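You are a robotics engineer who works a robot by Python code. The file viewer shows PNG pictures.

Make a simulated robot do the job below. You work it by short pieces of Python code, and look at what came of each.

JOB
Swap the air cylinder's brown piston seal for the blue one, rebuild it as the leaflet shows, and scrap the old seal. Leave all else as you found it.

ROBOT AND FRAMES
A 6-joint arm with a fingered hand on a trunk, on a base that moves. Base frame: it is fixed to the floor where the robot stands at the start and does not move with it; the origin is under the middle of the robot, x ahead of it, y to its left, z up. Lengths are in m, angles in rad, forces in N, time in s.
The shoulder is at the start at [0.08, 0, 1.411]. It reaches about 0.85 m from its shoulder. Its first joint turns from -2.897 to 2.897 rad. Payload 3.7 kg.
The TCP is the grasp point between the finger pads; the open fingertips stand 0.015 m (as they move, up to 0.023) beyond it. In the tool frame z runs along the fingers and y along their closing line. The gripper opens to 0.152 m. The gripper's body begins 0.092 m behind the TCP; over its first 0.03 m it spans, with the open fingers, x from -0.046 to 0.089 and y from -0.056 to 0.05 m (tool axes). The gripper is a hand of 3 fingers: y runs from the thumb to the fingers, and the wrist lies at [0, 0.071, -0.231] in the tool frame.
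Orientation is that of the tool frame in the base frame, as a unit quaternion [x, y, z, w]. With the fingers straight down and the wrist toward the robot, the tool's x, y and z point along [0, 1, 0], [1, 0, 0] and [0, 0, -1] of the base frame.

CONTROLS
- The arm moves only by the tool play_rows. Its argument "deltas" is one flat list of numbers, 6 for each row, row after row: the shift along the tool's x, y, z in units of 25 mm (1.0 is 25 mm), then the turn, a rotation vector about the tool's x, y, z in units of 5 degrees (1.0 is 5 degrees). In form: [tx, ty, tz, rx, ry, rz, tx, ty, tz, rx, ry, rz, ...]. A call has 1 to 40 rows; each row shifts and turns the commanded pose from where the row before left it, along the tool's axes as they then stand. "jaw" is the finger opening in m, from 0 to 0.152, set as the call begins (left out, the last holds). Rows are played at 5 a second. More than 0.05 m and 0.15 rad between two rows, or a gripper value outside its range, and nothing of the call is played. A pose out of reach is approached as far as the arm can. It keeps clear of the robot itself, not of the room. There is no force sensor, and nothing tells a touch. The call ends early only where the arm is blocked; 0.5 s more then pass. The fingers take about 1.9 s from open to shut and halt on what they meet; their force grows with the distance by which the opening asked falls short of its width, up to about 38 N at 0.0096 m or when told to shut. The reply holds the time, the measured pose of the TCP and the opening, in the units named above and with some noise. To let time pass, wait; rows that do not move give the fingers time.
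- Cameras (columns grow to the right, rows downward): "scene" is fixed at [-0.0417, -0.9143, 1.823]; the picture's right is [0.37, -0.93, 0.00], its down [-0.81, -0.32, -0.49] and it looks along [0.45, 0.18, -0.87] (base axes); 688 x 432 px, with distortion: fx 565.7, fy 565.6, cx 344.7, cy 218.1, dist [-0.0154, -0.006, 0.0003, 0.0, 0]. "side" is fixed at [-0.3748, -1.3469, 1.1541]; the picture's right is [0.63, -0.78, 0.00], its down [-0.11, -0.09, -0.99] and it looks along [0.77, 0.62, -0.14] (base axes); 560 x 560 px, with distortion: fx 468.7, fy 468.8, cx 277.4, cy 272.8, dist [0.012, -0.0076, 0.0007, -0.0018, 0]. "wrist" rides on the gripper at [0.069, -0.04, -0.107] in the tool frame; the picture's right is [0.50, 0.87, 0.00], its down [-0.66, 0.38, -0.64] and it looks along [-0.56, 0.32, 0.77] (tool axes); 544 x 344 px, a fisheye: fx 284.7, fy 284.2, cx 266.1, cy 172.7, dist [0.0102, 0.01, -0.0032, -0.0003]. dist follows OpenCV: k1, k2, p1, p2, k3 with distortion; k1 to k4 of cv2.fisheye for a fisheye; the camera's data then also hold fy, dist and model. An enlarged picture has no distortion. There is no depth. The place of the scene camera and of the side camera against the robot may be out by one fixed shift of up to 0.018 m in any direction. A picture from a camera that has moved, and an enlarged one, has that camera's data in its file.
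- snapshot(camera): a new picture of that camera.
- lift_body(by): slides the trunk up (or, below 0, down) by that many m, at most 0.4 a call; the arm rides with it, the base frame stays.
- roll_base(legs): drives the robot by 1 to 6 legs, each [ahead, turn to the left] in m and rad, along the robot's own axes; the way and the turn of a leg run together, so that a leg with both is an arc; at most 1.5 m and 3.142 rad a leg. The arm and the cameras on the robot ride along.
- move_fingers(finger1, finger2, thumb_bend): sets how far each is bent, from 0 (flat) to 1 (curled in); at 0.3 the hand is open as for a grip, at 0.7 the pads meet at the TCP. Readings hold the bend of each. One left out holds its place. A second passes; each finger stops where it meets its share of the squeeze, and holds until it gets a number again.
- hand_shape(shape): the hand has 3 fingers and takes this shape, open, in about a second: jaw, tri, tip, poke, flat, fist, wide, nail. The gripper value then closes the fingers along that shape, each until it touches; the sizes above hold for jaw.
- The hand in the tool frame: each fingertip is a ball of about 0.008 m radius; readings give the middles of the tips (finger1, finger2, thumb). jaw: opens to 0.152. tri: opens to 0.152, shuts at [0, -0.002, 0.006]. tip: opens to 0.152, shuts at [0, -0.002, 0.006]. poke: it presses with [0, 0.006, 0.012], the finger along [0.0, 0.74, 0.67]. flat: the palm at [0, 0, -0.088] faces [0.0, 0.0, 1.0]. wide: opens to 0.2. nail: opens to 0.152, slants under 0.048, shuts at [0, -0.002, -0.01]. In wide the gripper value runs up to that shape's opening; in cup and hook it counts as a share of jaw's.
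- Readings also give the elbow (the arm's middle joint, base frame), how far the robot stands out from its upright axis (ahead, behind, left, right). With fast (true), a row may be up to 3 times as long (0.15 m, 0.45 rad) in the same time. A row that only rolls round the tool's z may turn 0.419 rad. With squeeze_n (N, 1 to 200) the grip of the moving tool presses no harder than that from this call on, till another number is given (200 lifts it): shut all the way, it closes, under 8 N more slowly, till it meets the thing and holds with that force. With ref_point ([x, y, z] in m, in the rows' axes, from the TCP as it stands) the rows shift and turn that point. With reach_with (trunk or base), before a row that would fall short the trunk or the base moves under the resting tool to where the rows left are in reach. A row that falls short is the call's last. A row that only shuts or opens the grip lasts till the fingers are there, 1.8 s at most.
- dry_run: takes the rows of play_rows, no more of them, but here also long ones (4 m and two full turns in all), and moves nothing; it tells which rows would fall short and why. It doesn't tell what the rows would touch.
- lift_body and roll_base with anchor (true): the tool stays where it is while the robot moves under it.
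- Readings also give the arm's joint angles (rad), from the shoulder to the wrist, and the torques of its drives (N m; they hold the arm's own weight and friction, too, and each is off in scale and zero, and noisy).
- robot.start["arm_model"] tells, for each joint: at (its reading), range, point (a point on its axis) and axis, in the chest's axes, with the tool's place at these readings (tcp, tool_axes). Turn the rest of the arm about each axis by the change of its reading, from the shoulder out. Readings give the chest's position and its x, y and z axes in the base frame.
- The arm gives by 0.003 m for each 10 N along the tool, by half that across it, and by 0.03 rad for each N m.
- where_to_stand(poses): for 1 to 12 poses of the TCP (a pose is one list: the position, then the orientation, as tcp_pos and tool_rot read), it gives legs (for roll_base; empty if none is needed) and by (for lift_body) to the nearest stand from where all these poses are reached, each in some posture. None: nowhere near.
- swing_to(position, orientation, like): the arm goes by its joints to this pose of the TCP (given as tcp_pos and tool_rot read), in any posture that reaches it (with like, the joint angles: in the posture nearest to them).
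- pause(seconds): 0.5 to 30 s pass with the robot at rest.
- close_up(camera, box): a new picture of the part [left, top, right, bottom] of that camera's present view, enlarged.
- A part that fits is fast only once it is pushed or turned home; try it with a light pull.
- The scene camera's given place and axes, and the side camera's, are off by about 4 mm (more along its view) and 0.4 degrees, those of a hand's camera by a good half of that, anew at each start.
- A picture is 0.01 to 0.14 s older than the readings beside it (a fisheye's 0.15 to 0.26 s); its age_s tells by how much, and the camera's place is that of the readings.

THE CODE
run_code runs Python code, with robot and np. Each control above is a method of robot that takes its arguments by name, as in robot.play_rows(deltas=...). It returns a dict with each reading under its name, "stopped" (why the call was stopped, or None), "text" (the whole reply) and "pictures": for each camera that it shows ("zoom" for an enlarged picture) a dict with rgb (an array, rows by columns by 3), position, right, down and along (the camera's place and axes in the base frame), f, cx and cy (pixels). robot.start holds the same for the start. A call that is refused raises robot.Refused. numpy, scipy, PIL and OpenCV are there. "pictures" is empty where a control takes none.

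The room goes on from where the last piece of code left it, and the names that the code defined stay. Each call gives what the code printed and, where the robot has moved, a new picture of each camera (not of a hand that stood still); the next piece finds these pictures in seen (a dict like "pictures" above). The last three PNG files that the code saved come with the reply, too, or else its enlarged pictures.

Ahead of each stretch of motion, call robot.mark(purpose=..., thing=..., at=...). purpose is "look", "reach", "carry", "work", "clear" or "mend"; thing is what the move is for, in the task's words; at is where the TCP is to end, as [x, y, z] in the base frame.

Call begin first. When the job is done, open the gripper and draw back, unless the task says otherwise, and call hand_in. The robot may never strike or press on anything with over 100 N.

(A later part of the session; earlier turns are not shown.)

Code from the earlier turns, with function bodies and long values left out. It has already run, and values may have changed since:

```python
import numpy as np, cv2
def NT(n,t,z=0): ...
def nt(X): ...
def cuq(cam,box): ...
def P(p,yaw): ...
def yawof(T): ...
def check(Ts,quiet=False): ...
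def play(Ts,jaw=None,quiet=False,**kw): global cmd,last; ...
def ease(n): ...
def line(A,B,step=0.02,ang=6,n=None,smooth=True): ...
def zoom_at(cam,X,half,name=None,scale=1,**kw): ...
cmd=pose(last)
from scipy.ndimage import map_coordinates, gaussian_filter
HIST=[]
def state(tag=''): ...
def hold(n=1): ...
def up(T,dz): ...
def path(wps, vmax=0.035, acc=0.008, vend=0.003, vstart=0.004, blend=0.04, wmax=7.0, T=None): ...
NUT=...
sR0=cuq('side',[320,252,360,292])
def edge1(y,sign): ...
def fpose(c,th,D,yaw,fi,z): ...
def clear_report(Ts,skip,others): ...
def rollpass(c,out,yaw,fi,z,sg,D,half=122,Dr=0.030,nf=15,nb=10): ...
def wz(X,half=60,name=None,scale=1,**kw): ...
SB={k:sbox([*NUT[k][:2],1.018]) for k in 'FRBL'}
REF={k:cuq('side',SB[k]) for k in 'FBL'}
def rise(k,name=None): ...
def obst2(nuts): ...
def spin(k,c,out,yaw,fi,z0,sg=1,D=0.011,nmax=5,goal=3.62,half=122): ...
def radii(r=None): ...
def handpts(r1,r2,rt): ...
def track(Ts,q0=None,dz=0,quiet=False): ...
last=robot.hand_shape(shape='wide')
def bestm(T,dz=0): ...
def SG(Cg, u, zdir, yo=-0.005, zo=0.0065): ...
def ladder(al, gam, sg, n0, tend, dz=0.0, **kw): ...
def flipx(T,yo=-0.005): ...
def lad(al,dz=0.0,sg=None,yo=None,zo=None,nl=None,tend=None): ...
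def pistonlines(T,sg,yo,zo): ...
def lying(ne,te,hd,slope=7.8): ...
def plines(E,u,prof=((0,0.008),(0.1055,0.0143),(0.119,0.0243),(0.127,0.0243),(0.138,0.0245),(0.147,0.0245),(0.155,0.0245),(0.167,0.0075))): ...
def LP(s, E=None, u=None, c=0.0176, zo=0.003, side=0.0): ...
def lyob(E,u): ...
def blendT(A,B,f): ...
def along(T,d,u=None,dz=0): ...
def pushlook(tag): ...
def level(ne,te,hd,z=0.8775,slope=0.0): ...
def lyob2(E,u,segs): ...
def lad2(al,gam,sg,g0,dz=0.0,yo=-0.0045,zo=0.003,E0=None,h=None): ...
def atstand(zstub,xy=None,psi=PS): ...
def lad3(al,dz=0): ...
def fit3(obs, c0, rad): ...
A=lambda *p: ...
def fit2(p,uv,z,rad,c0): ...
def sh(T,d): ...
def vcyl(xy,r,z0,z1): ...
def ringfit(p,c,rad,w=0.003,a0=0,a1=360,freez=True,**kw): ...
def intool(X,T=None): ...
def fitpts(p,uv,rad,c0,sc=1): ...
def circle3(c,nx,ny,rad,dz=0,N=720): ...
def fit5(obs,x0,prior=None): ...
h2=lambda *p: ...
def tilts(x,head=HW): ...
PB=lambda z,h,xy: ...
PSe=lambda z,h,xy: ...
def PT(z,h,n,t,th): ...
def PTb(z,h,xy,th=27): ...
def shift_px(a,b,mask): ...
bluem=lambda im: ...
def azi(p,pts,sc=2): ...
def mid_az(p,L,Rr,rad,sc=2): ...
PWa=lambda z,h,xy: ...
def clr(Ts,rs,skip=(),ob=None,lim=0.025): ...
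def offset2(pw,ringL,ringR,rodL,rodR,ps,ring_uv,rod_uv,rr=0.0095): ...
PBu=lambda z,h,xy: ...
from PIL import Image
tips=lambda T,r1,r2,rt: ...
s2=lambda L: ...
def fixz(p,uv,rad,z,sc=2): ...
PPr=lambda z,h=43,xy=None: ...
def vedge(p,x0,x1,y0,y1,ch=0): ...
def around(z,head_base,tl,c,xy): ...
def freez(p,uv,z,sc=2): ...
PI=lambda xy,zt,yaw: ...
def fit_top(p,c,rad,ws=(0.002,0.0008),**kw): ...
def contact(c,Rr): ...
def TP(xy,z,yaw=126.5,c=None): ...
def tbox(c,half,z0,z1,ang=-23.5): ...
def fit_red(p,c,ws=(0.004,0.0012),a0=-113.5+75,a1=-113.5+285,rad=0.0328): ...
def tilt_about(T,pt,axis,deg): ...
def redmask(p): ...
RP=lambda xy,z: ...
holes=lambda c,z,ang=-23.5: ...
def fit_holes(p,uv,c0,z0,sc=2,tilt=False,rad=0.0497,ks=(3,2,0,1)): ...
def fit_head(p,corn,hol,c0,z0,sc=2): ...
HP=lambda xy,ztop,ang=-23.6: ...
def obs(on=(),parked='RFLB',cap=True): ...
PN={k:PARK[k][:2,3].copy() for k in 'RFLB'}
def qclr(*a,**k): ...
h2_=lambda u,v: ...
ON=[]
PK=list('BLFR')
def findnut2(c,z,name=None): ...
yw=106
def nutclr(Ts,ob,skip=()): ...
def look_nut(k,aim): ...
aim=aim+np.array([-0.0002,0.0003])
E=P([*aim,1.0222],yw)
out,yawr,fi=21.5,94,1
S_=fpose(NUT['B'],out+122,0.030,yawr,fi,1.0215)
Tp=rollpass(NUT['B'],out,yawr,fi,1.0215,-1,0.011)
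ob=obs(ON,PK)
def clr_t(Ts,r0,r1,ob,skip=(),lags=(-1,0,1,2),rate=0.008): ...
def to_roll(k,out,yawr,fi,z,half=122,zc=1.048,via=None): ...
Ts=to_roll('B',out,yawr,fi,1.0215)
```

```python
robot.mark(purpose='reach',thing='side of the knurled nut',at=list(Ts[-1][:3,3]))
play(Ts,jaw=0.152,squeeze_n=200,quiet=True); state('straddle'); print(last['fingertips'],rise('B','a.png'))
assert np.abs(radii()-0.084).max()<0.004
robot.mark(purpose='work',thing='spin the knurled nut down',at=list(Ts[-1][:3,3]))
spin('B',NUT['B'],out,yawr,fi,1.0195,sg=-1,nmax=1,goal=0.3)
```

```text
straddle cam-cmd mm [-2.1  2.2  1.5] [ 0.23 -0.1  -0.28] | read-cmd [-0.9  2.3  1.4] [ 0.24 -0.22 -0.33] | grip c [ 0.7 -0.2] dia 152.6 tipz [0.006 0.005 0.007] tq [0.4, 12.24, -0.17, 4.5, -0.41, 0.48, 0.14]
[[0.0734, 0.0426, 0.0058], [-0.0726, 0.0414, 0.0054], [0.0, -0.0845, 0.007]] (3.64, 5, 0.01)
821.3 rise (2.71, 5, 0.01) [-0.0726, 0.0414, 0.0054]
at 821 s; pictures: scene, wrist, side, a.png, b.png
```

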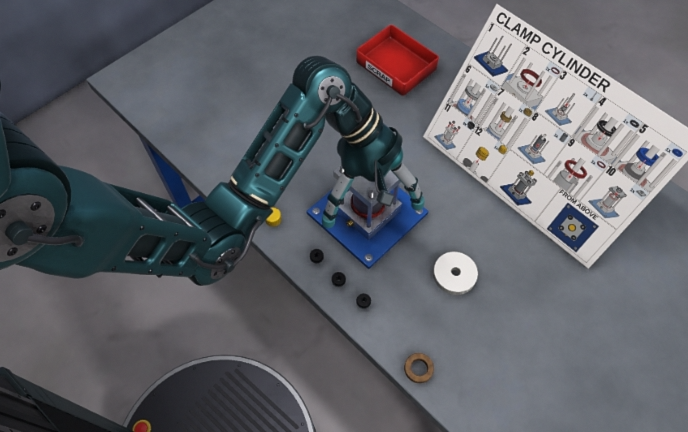

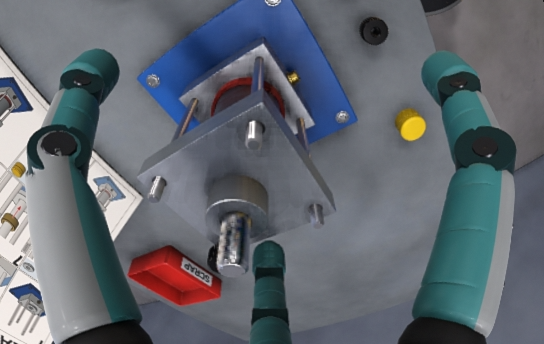

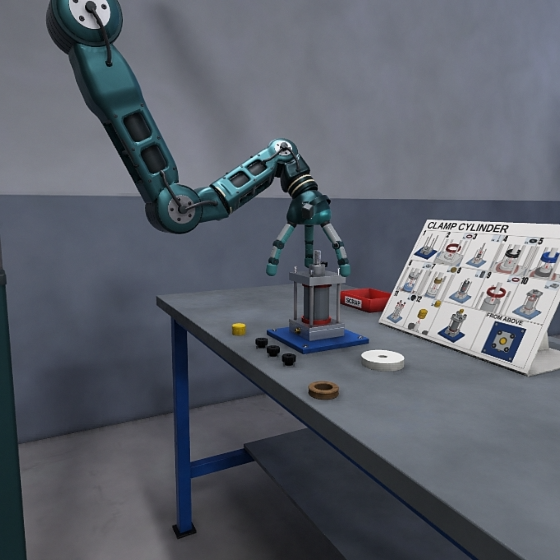

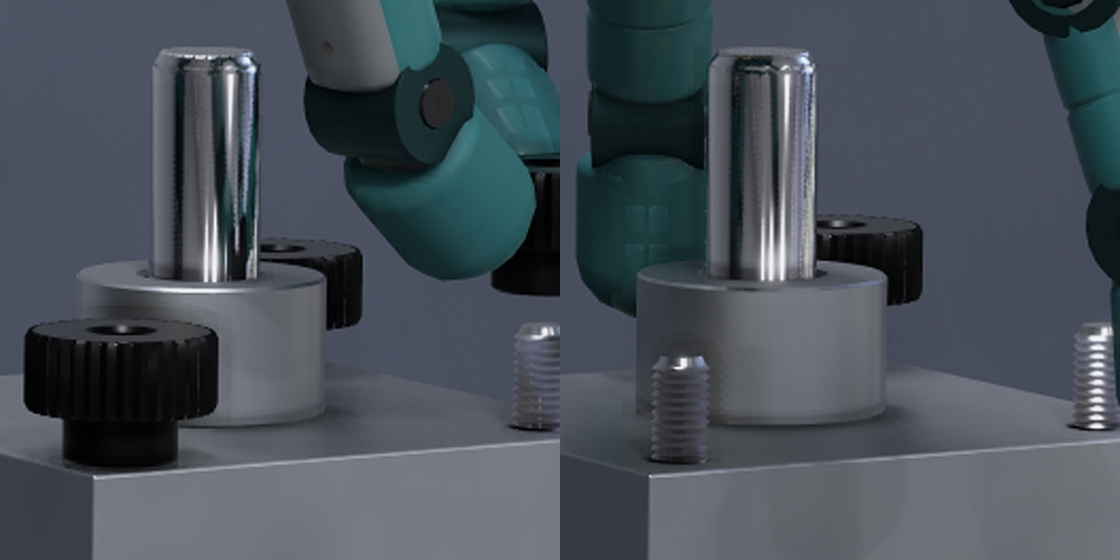

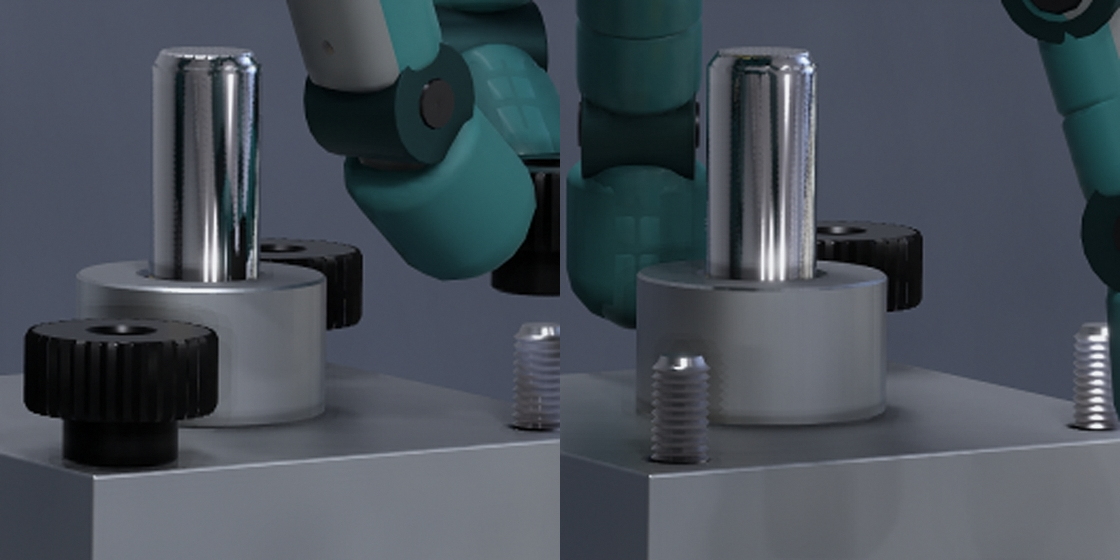

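```python
def gauge(k,name=None):
    if k!='R': return rise(k,name)[0]
    p=cuq('side',[320,252,360,292])
    def e(q):
        g=gaussian_filter(q['rgb'].astype(float),(0.7,0.7,0))[...,1]; out=[]
        for x0,x1 in ((186,202),(326,340)):
            v=g[225:292,x0:x1].mean(1); dark=np.nonzero(v<24)[0]
            if len(dark)<12 or dark[-1]>len(v)-6: out.append(np.nan); continue
            i=dark[-1]; lo=max(i-5,0); out.append(225+lo+edge1(v[lo:i+7],1))
        return np.array(out)
    if name: Image.fromarray(np.hstack([sR0['rgb'],p['rgb']])).save(name)
    d=(e(sR0)-e(p))/6.3
    return round(float(np.nanmean(d)),2) if not np.isnan(d).all() else np.nan
def spin2(k,out,yaw,fi,z0=1.0195,half=122,step=0.9,h=None,nmax=6):
    h=gauge(k) if h is None else h
    for i in range(nmax):
        Ts=rollpass(NUT[k],out,yaw,fi,z0+max(h,0)*0.0005,-1,0.011,half=half,nf=14,nb=9)
        final=h-step<0.22
        r=play(Ts[:18] if final else Ts,quiet=True); x=gauge(k,'b.png'); print(r['time_s'],'rise',x,'final' if final else '')
        if final or np.isnan(x) or h-x<0.2: return x
        step=h-x; h=x
spin2('B',out,yawr,fi,h=2.71,step=0.93)
state('rolled')
```

```text
827.1 rise 1.95 
833.1 rise 1.13 
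838.9 rise 0.37 
843.6 rise -0.33 final
rolled cam-cmd mm [0.2 3.8 0. ] [-0.02 -0.26  0.02] | read-cmd [ 0.8  1.6 -0.2] [ 0.01 -0.34  0.24] | grip c [0.3 0.1] dia 153.2 tipz [0.006 0.006 0.007] tq [0.81, 14.86, -0.34, 4.24, -0.43, 0.42, 0.15]
at 844 s; pictures: scene, wrist, side, b.png
```

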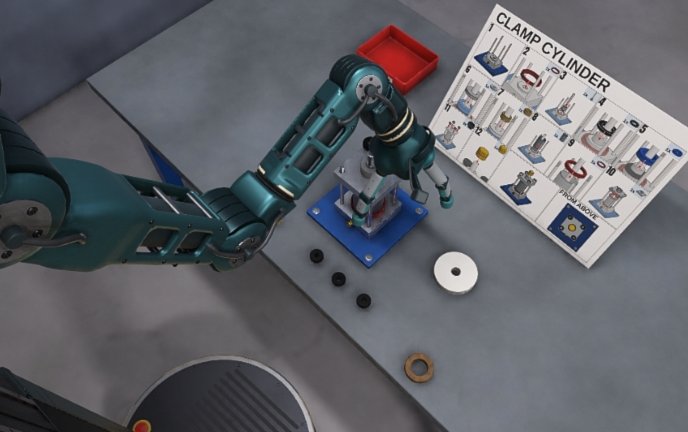

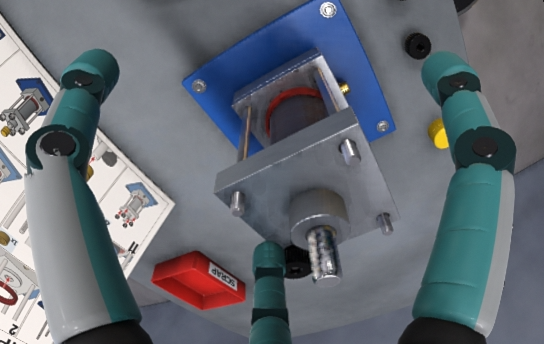

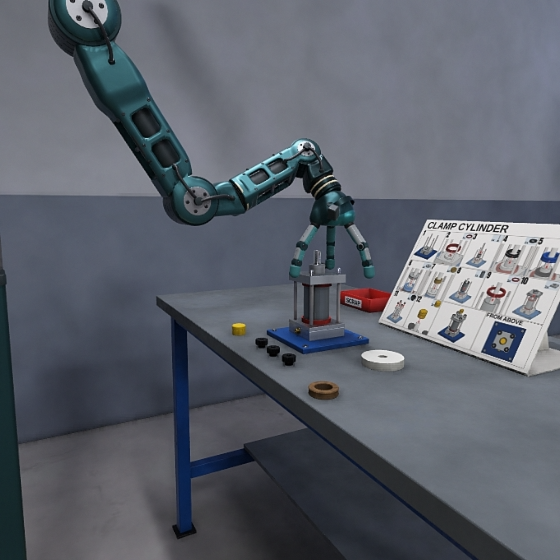

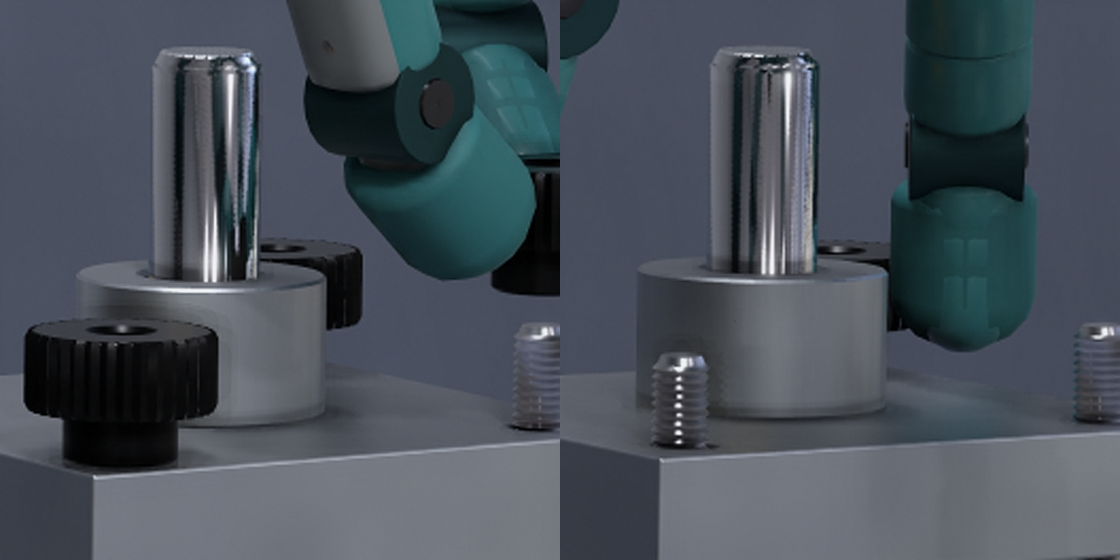

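```python
def arc(k,yaw,fi,z,a_from,a_to,D=0.011,Dr=0.028,step=15.0,lead=True):
    c=NUT[k]; sg=np.sign(a_to-a_from); n=max(2,int(np.ceil(abs(a_to-a_from)/step)))
    Ts=[fpose(c,a_from-sg*10,(D+Dr)/2-0.001,yaw,fi,z),fpose(c,a_from-sg*5,D+0.001,yaw,fi,z)] if lead else []
    Ts+=[fpose(c,a,D,yaw,fi,z) for a in np.linspace(a_from+sg*8,a_to,n)]
    Ts+=[fpose(c,a_to+sg*4,D+0.005,yaw,fi,z),fpose(c,a_to+sg*4,Dr,yaw,fi,z)]
    return Ts
Ts=arc('B',yawr,fi,1.0195,-88,42)
print(check(Ts)); 
robot.mark(purpose='mend',thing='back the knurled nut off so the head lies flat',at=list(Ts[-1][:3,3]))
play(Ts,quiet=True); state('backed'); print(gauge('B','b.png'))
Image.fromarray(np.hstack([REF['F']['rgb'],cuq('side',SB['F'])['rgb']])).save('a.png')
```

```text
rows 13 min margin 0.296 at 12 [-0.027  0.44   0.     1.607 -0.648 -1.711 -2.155] jump 0.03
0.29647150597172334
backed cam-cmd mm [-0.   0.7 -0.4] [ 0.01 -0.17  0.05] | read-cmd [ 0.9 -1.2  1.1] [ 0.01 -0.34  0.13] | grip c [ 1.7 -0.7] dia 151.5 tipz [0.006 0.007 0.007] tq [0.98, 15.29, 0.03, 4.49, -0.49, 0.33, 0.11]
0.02
at 847 s; pictures: scene, wrist, side, b.png, a.png
```

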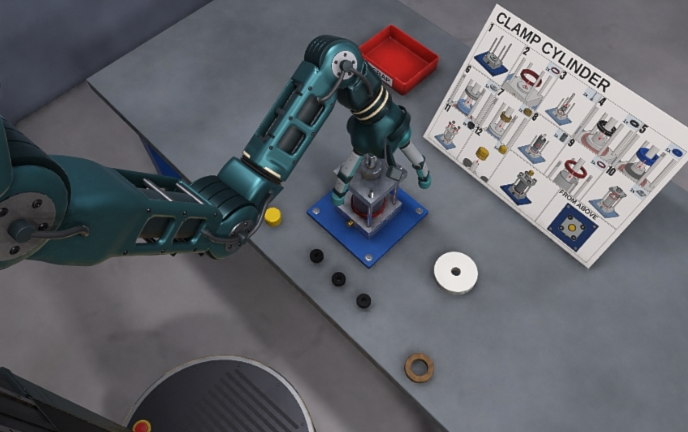

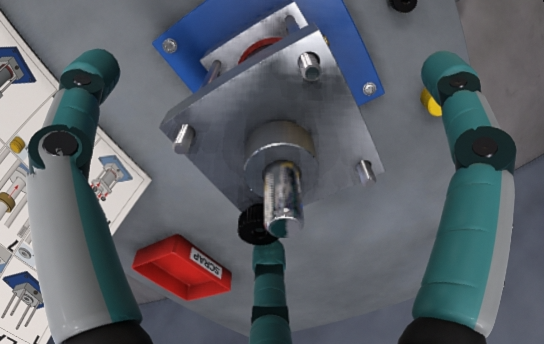

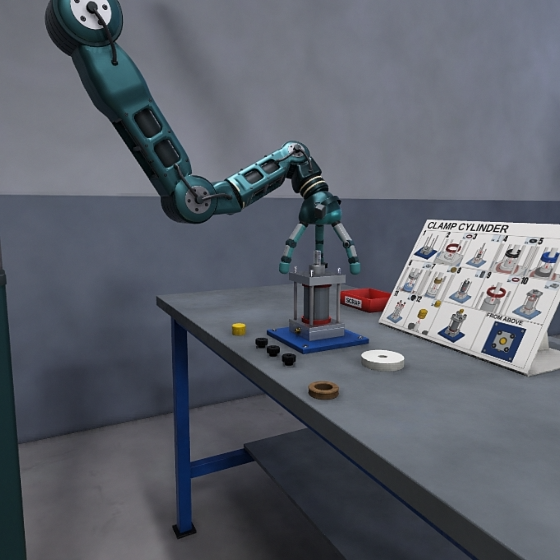

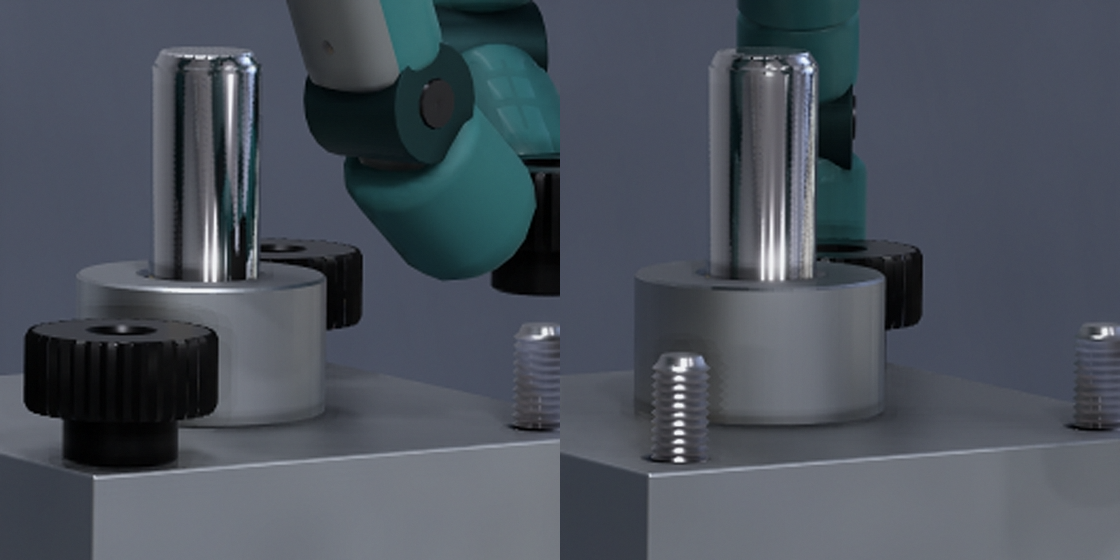

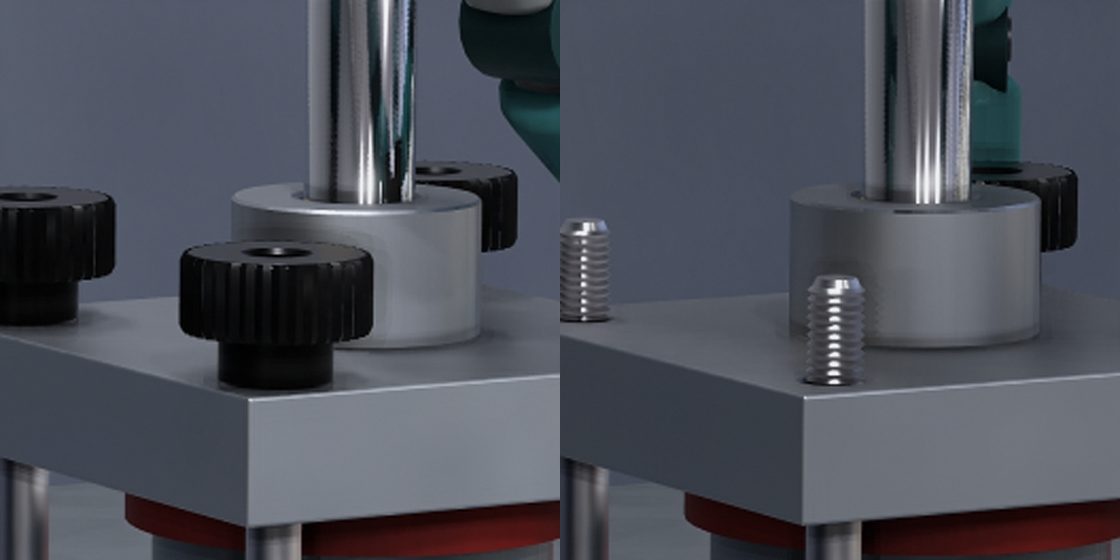

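```python
def go_fetch(k,yaw,vias,jaw=0.044,r0=0.084,run=True):
    global ob
    ob=obs(ON,PK); A_=P([*(PN[k]+np.array([0,-0.0018])),0.890],yaw)
    Ts=path(vias+[up(A_,0.035),(A_,0.012)],vmax=0.030,vstart=0.005,blend=[0.015]+[0.035]*(len(vias)-1)+[0.015])
    m=track(Ts); c=clr_t(Ts,r0,jaw/2+0.008,ob,skip=('headp',)); print(c)
    if not run: return Ts
    assert m>0.03 and c[0]>0.002
    robot.mark(purpose='reach',thing='knurled nut',at=[*PN[k],0.8685])
    play(Ts,jaw=jaw,squeeze_n=200,quiet=True); state('above nut'); print(radii())
    f=findnut2(PN[k],0.8693,'a.png'); print(f,(f[0][:2]-PN[k])*1000)
    assert f[1]<0.0004 and f[2]>40 and np.abs(f[0][:2]-PN[k]).max()<0.006
    cg=PN[k]+np.clip(f[0][:2]-PN[k],-0.0035,0.0035); G=P([*cg,0.8685],yaw)
    assert clr([G],(jaw/2+0.008,)*3,ob=ob,skip=('p'+k,'table'))>0.002
    play(path([G],vmax=0.009,vstart=0.004,vend=0.002),quiet=True)
    play(hold(1),jaw=0,squeeze_n=10,quiet=True); play(hold(1),quiet=True); state('nut grip'); print(radii())
    zoom_at('side',[*PN[k],0.868],20,'b.png'); wz([*cg,0.869],55,'c.png',circ=[([*cg,0.8705],0.0126),([*cg,0.8705],0.005)])
print(np.round(nt(cmd[:3,3]),4))
a=cmd.copy(); a[2,3]=1.074
vias=[(a,0.016),P(NT(0.68,-0.52,1.07),98),P(NT(0.62,-0.513,0.97),94)]
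Ts=go_fetch('L',92,vias,run=False)
```

```text
[ 0.748 -0.521  1.02 ]
rows 16 min margin 0.11 @5 max jump 0.12 min |q6| 1.53 end q [-0.105 -0.014  0.     1.745 -0.67  -1.526 -1.878]
(np.float64(-0.008018639261630815), ('nutB', 0, 'f2.2', -1, np.float64(0.068)))
at 847 s; pictures: none, as the robot has not moved
```

```python
def rise_first(z=1.046):
    a=cmd.copy(); a[2,3]=z
    play(path([a],vmax=0.014,vstart=0.005,vend=0.012),quiet=True)
robot.mark(purpose='clear',thing='knurled nut',at=list(a[:3,3]))
rise_first()
go_fetch('L',92,vias)
```

```text
rows 15 min margin 0.11 @4 max jump 0.11 min |q6| 1.52 end q [-0.103 -0.013  0.     1.743 -0.669 -1.524 -1.879]
(np.float64(0.012038292838499366), ('pL', 14, 'f2.2', -1, np.float64(0.03)))
above nut cam-cmd mm [ 0.   0.5 -0.2] [-0.04 -0.01  0.13] | read-cmd [ 1.8 -0.9  0. ] [ 0.   -0.11  0.18] | grip c [0.1 0.9] dia 43.9 tipz [0.005 0.006 0.006] tq [1.27, 7.92, -0.32, 4.35, -0.49, 0.04, 0.03]
[0.03  0.03  0.029]
(array([ 0.358, -0.712,  0.869]), 0.00022273150101106021, 60) [1.456 0.004]
pF 12.7@0(ft.2)  plate 18.6@0(f2.2)
nut grip cam-cmd mm [-0.3 -0.2  1.3] [-0.06 -0.05  0.15] | read-cmd [0.5 0.2 1.6] [ 0.   -0.11  0.18] | grip c [2.1 0.6] dia 21.2 tipz [0.005 0.006 0.006] tq [0.97, 7.89, -0.04, 4.68, -0.59, 0.17, 0.11]
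[0.021 0.017 0.018]
at 855 s; pictures: scene, wrist, side, a.png, b.png, c.png
```

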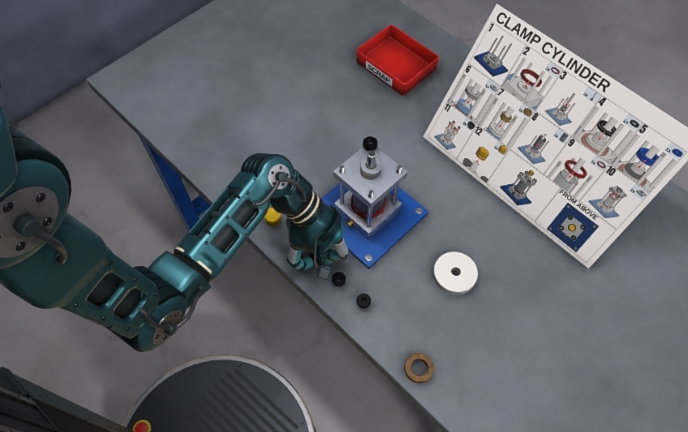

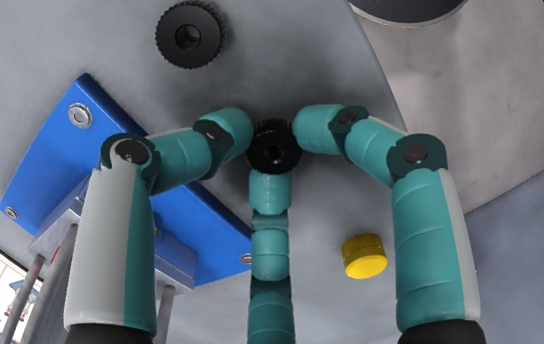

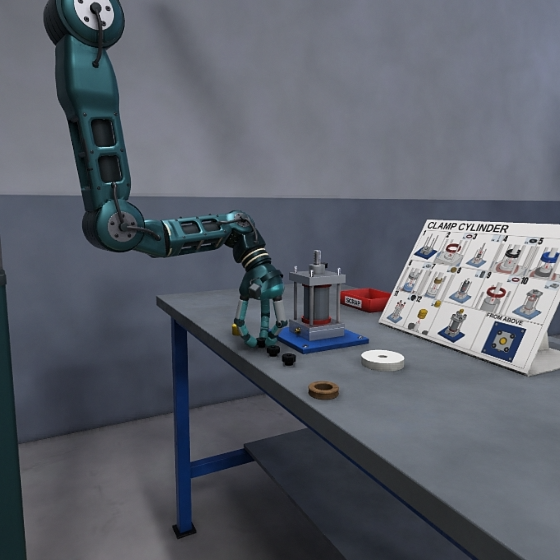

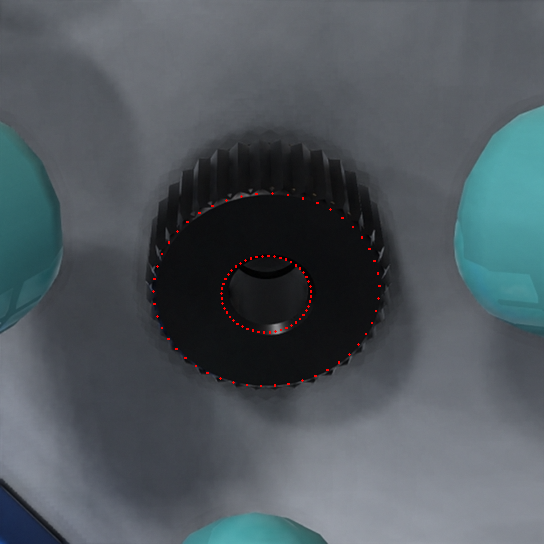

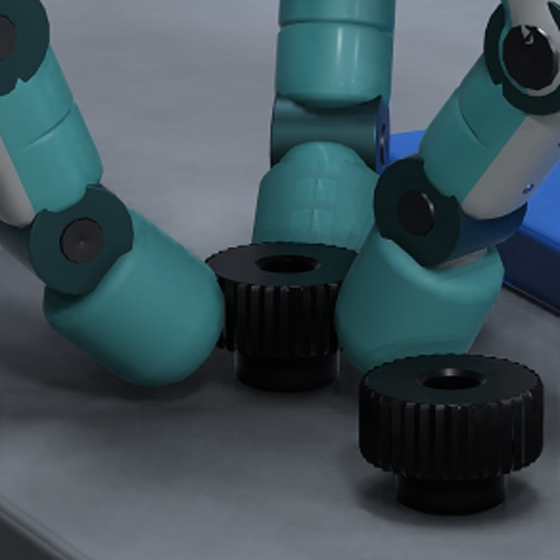

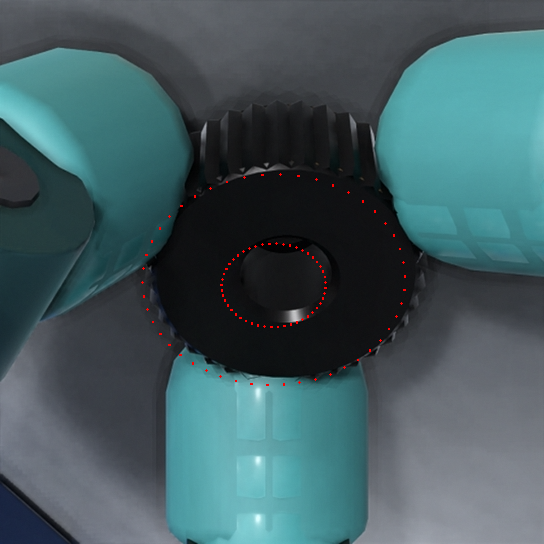

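```python
PK.remove('L'); ob=obs(ON,PK)
k='L'; cn=np.array([0.0015,0.0006]); aim=NUT[k][:2]+np.array([0.0012,-0.0012]); yw=148
NP=lambda xy,z,y: TP(xy,z,y,cn)
E=NP(aim,1.0400,yw)
wps=[(up(cmd,0.04),0.02),NP(NT(0.625,-0.48,0)[:2],1.0,128),NP(NT(0.665,-0.465,0)[:2],1.055,143),(NP(aim,1.056,yw),0.016),(E,0.006)]
Ts=path(wps,vmax=0.03,vstart=0.004,acc=0.006,blend=[0.025,0.03,0.02,0.01])
assert track(Ts)>0.02
assert clr(Ts,(0.020,0.018,0.0185),ob=ob,skip=('table',))>0.002
print(nutclr(Ts[1:],ob))
robot.mark(purpose='carry',thing='knurled nut',at=[*NUT[k][:2],1.024])
play(Ts,quiet=True); state('over stud'); print(radii())
pd,pw,ps=look_nut(k,aim)
```

```text
rows 18 min margin 0.05 @15 max jump 0.13 min |q6| 1.49 end q [-0.026  0.28   0.     1.954 -0.159 -1.552 -2.947]
rod 10.8@17(ft.1)  studL 11.2@17(f1.2)  boss 12.3@17(ft.2)  pF 19.2@0(ft.1)  headp 19.3@17(f1.2)
{'table': 15.0, 'studL': 1.3}
over stud cam-cmd mm [-1.8  0.7  2. ] [ 0.25 -0.37  0.2 ] | read-cmd [-0.9 -0.1  2.4] [ 0.37 -0.19  0.15] | grip c [2.1 0.6] dia 21.2 tipz [0.005 0.006 0.006] tq [1.16, 11.94, -0.27, 4.92, -0.14, 0.74, 0.09]
[0.021 0.017 0.018]
at 859 s; pictures: scene, wrist, side, a.png, b.png, c.png
```

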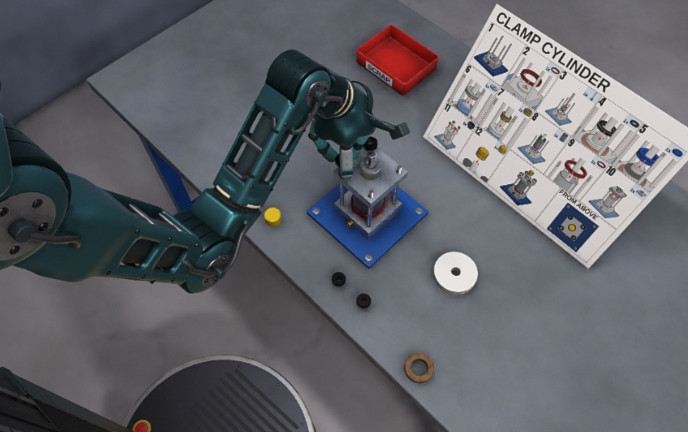

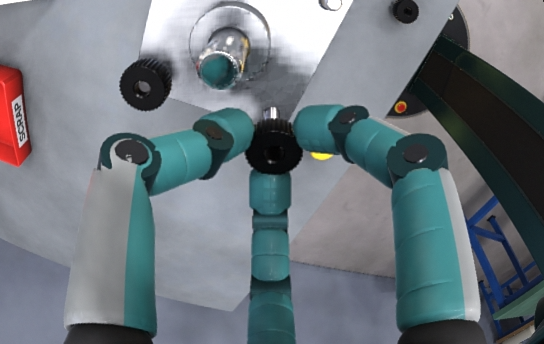

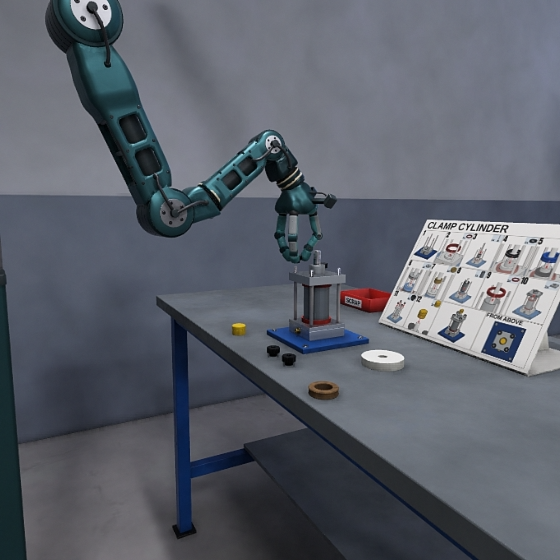

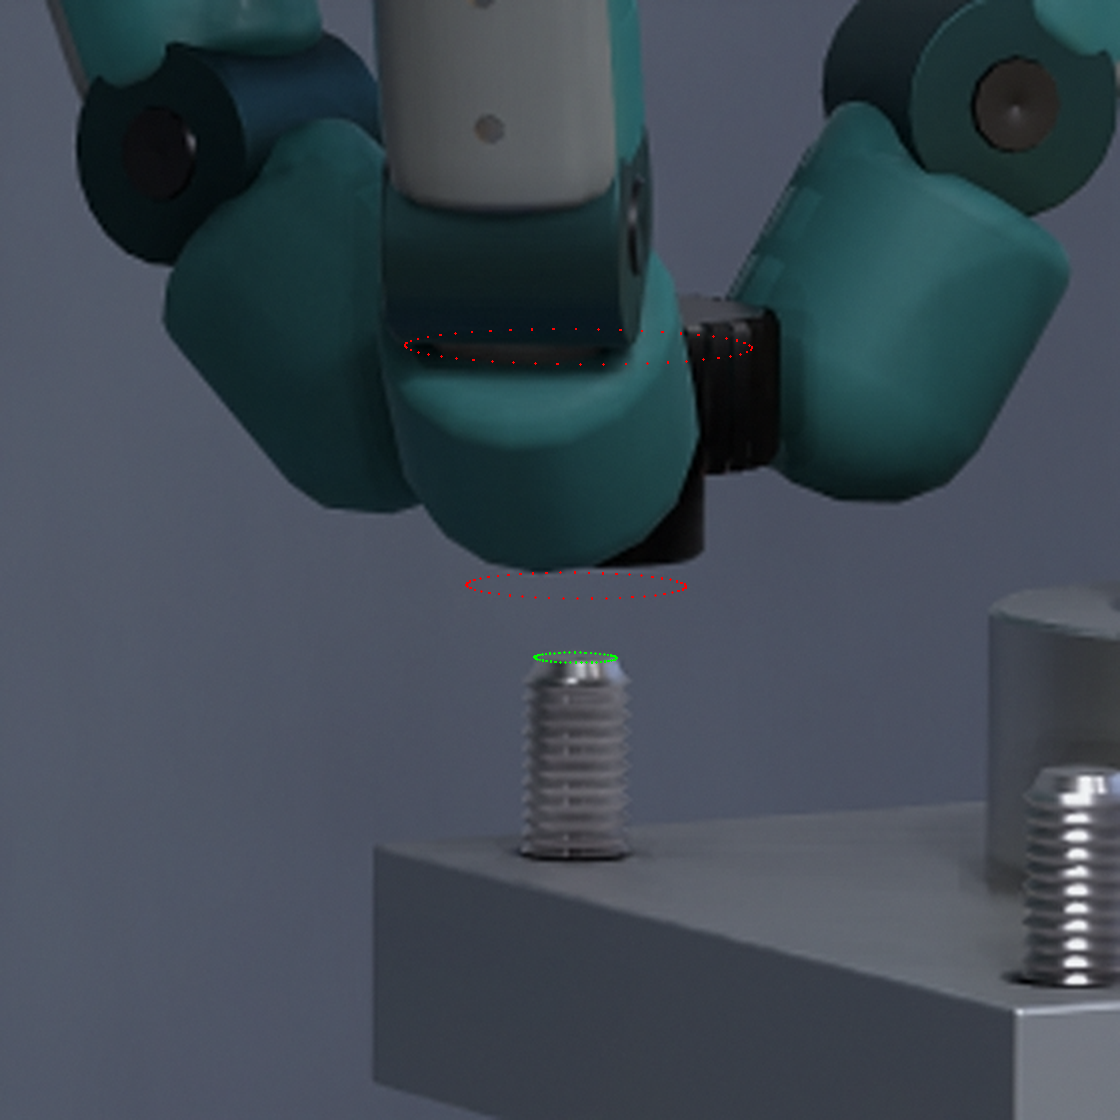

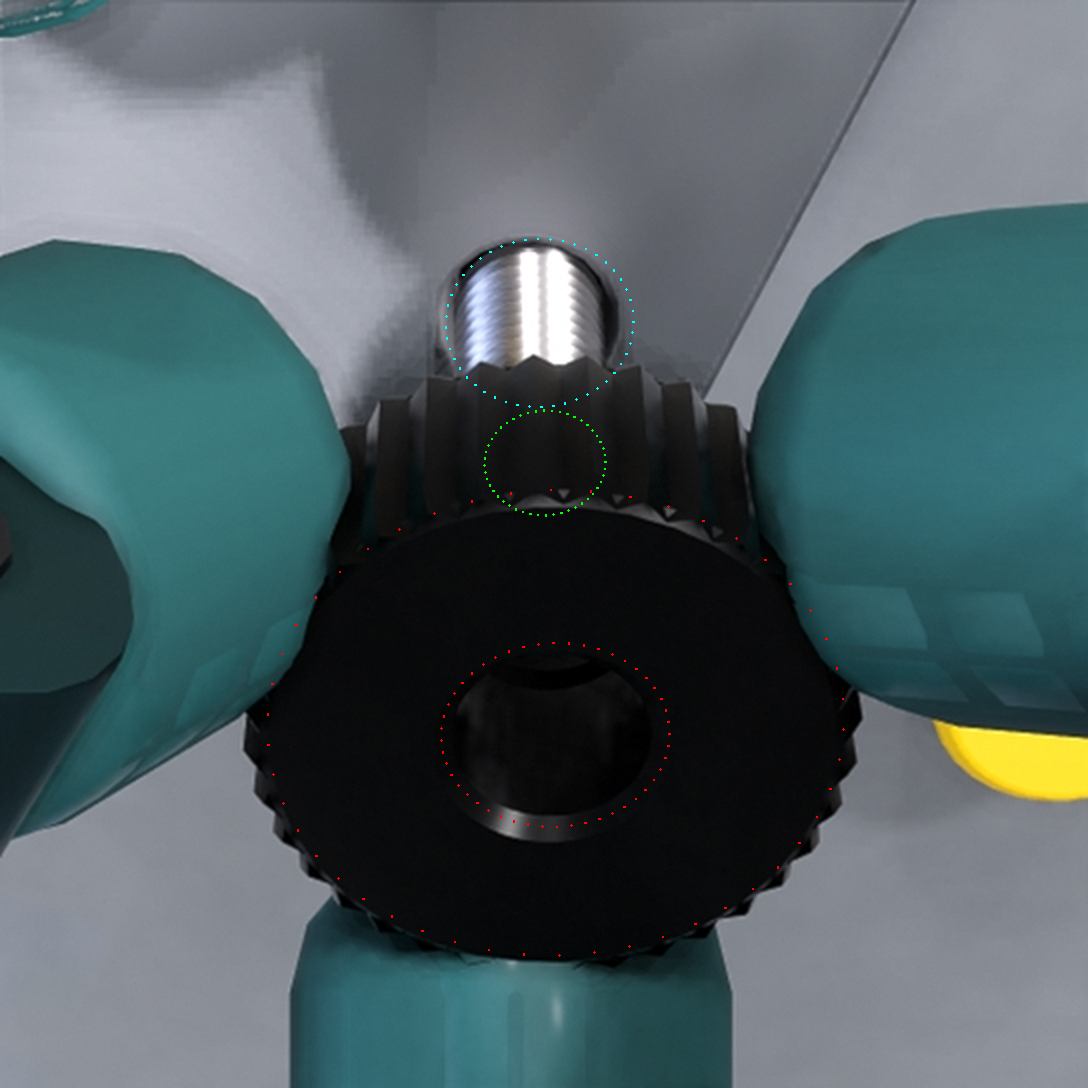

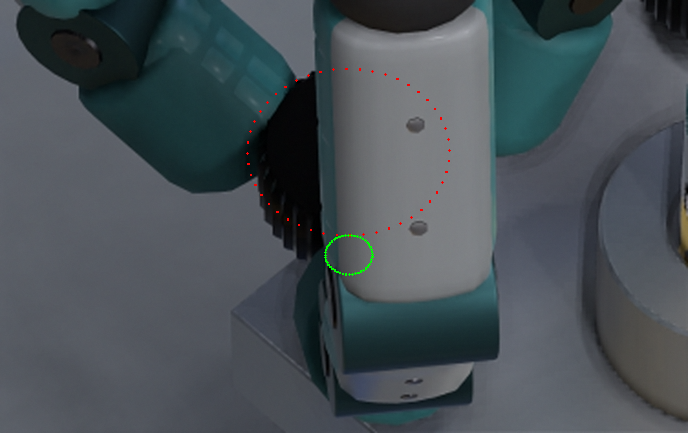

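```python
import inspect
print(np.round(aim,5),np.round(NUT['L'],5),np.round(cmd[:3,3],5),cn)
for h in HIST[-14:]:
    print(h[0],np.round(h[1][:3,3],4),round(yawof(h[1]),1),np.round((h[2][:3,3]-h[1][:3,3])*1000,1),h[4]['joint torques'])
```

```text
[ 0.465 -0.722] [ 0.464 -0.721  1.022] [ 0.467 -0.721  1.04 ] [0.002 0.001]
retry [ 0.484 -0.767  1.029] 127.1 [-2.9  1.1 -1.1] [0.41, 15.51, -0.56, 6.01, -0.24, 1.08, 0.29]
head seated [ 0.484 -0.767  1.017] 127.1 [-1.9  1.8  2. ] [0.97, 14.71, 0.05, 4.88, -0.28, 1.02, 0.23]
let go [ 0.484 -0.767  1.016] 127.1 [-3.1  1.5  1.4] [1.07, 13.57, -0.07, 5.11, -0.31, 0.59, 0.1]
above nut [ 0.38  -0.654  0.892] 92.0 [-1.5  2.   1.6] [1.5, 7.46, 0.0, 4.83, -0.5, 0.12, 0.1]
nut grip [ 0.38  -0.656  0.869] 92.0 [-0.7  2.9  0.9] [0.85, 8.17, 0.09, 4.78, -0.55, 0.07, 0.08]
over stud [ 0.53  -0.751  1.04 ] 106.0 [-1.9  1.2  0.3] [1.06, 16.52, 0.26, 4.71, -0.42, 0.42, 0.09]
on stud [ 0.529 -0.75   1.022] 106.0 [-1.5  2.3  0. ] [0.91, 15.64, -0.3, 4.68, -0.41, 0.11, -0.02]
started [ 0.529 -0.75   1.021] 68.0 [-2.   3.1  1.5] [1.28, 15.91, -0.26, 4.01, -0.9, -0.54, -0.06]
straddle [ 0.436 -0.779  1.022] 94.0 [-2.1  2.2  1.5] [0.4, 12.24, -0.17, 4.5, -0.41, 0.48, 0.14]
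rolled [ 0.455 -0.824  1.02 ] 94.0 [0.2 3.8 0. ] [0.81, 14.86, -0.34, 4.24, -0.43, 0.42, 0.15]
backed [ 0.478 -0.776  1.02 ] 94.0 [-0.   0.7 -0.4] [0.98, 15.29, 0.03, 4.49, -0.49, 0.33, 0.11]
above nut [ 0.357 -0.714  0.89 ] 92.0 [ 0.   0.5 -0.2] [1.27, 7.92, -0.32, 4.35, -0.49, 0.04, 0.03]
nut grip [ 0.358 -0.712  0.869] 92.0 [-0.3 -0.2  1.3] [0.97, 7.89, -0.04, 4.68, -0.59, 0.17, 0.11]
over stud [ 0.467 -0.721  1.04 ] 148.0 [-1.8  0.7  2. ] [1.16, 11.94, -0.27, 4.92, -0.14, 0.74, 0.09]
at 859 s; pictures: none, as the robot has not moved
```

```python
_=look_nut('L',aim)
```

```text
at 859 s; pictures: a.png, b.png, c.png
```

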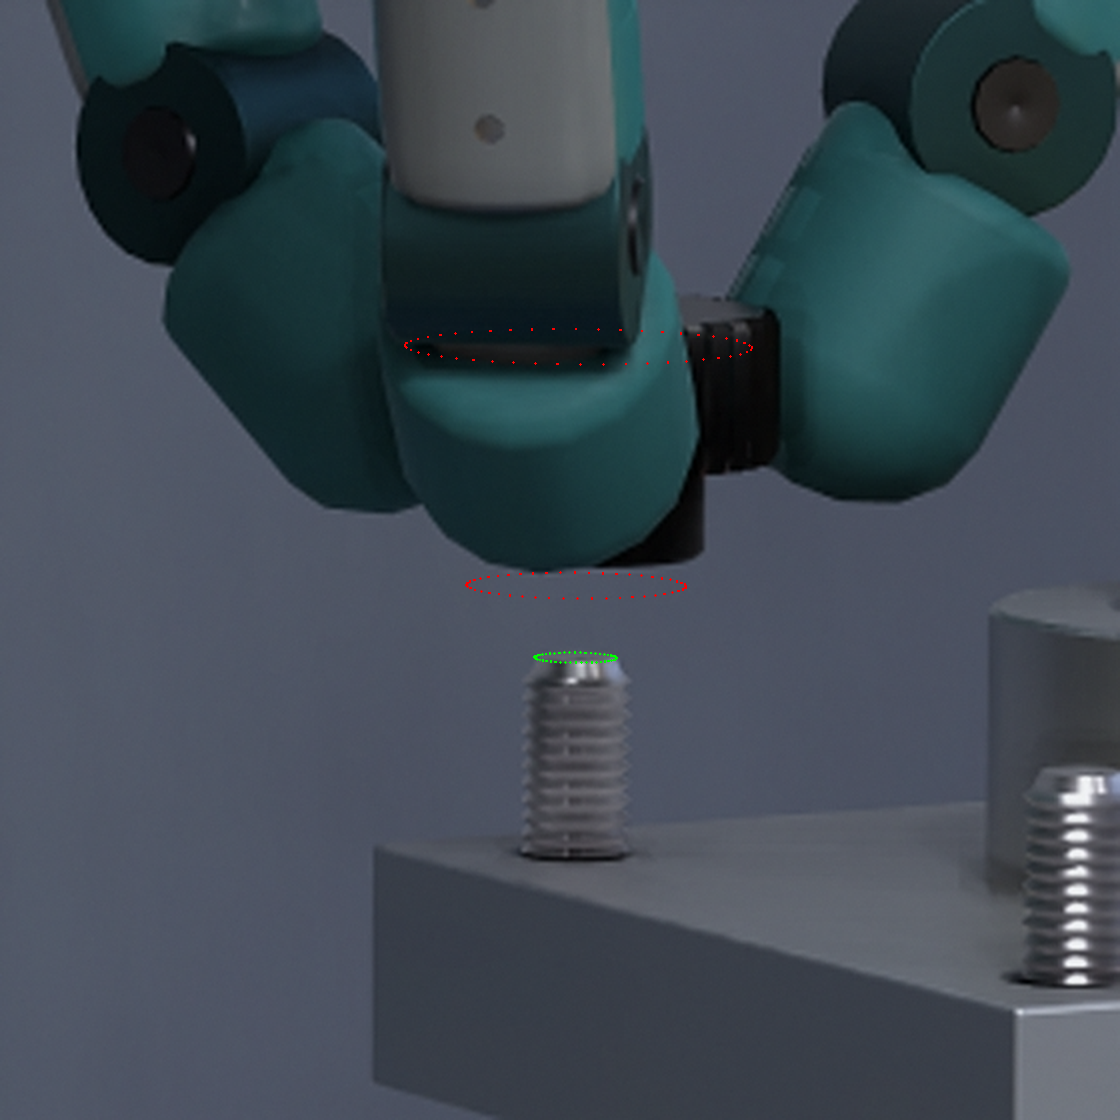

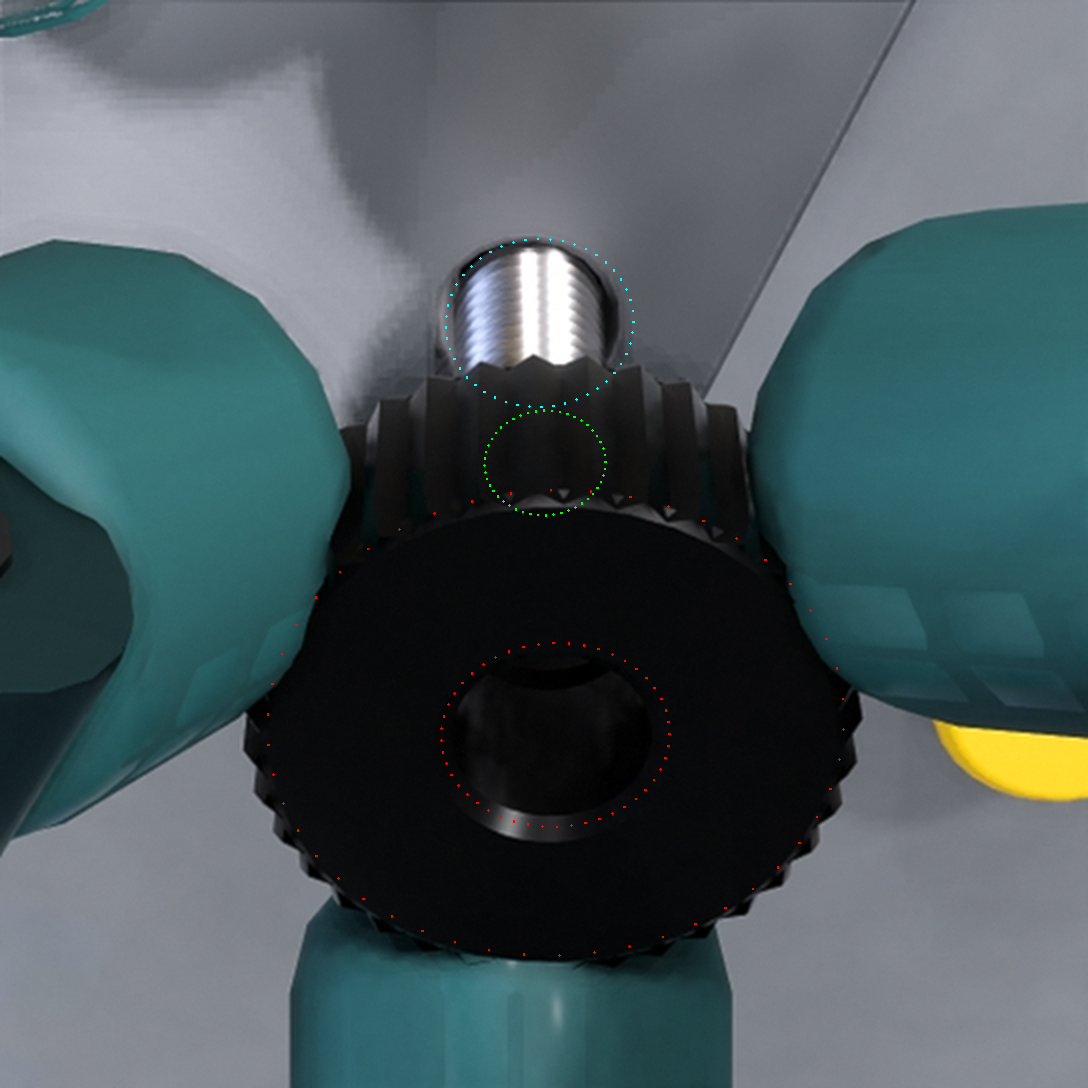

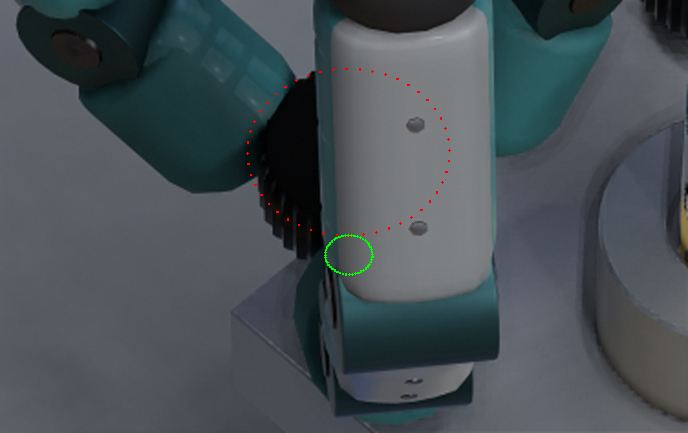

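```python
aim=aim+np.array([0.0001,0.0012])
robot.mark(purpose='carry',thing='knurled nut',at=[*NUT['L'][:2],1.022])
play(line(cmd,NP(aim,1.0335,yw),n=3),quiet=True); state('near stud')
_=look_nut('L',aim)
```

```text
near stud cam-cmd mm [ 0.3 -0.5  0.2] [ 0.18 -0.34  0.24] | read-cmd [0.8 1.5 1.8] [ 0.32 -0.35  0.15] | grip c [2.5 0.8] dia 21.8 tipz [0.007 0.006 0.006] tq [1.32, 12.12, -0.45, 4.91, -0.14, 0.71, 0.12]
at 860 s; pictures: scene, wrist, side, a.png, b.png, c.png
```

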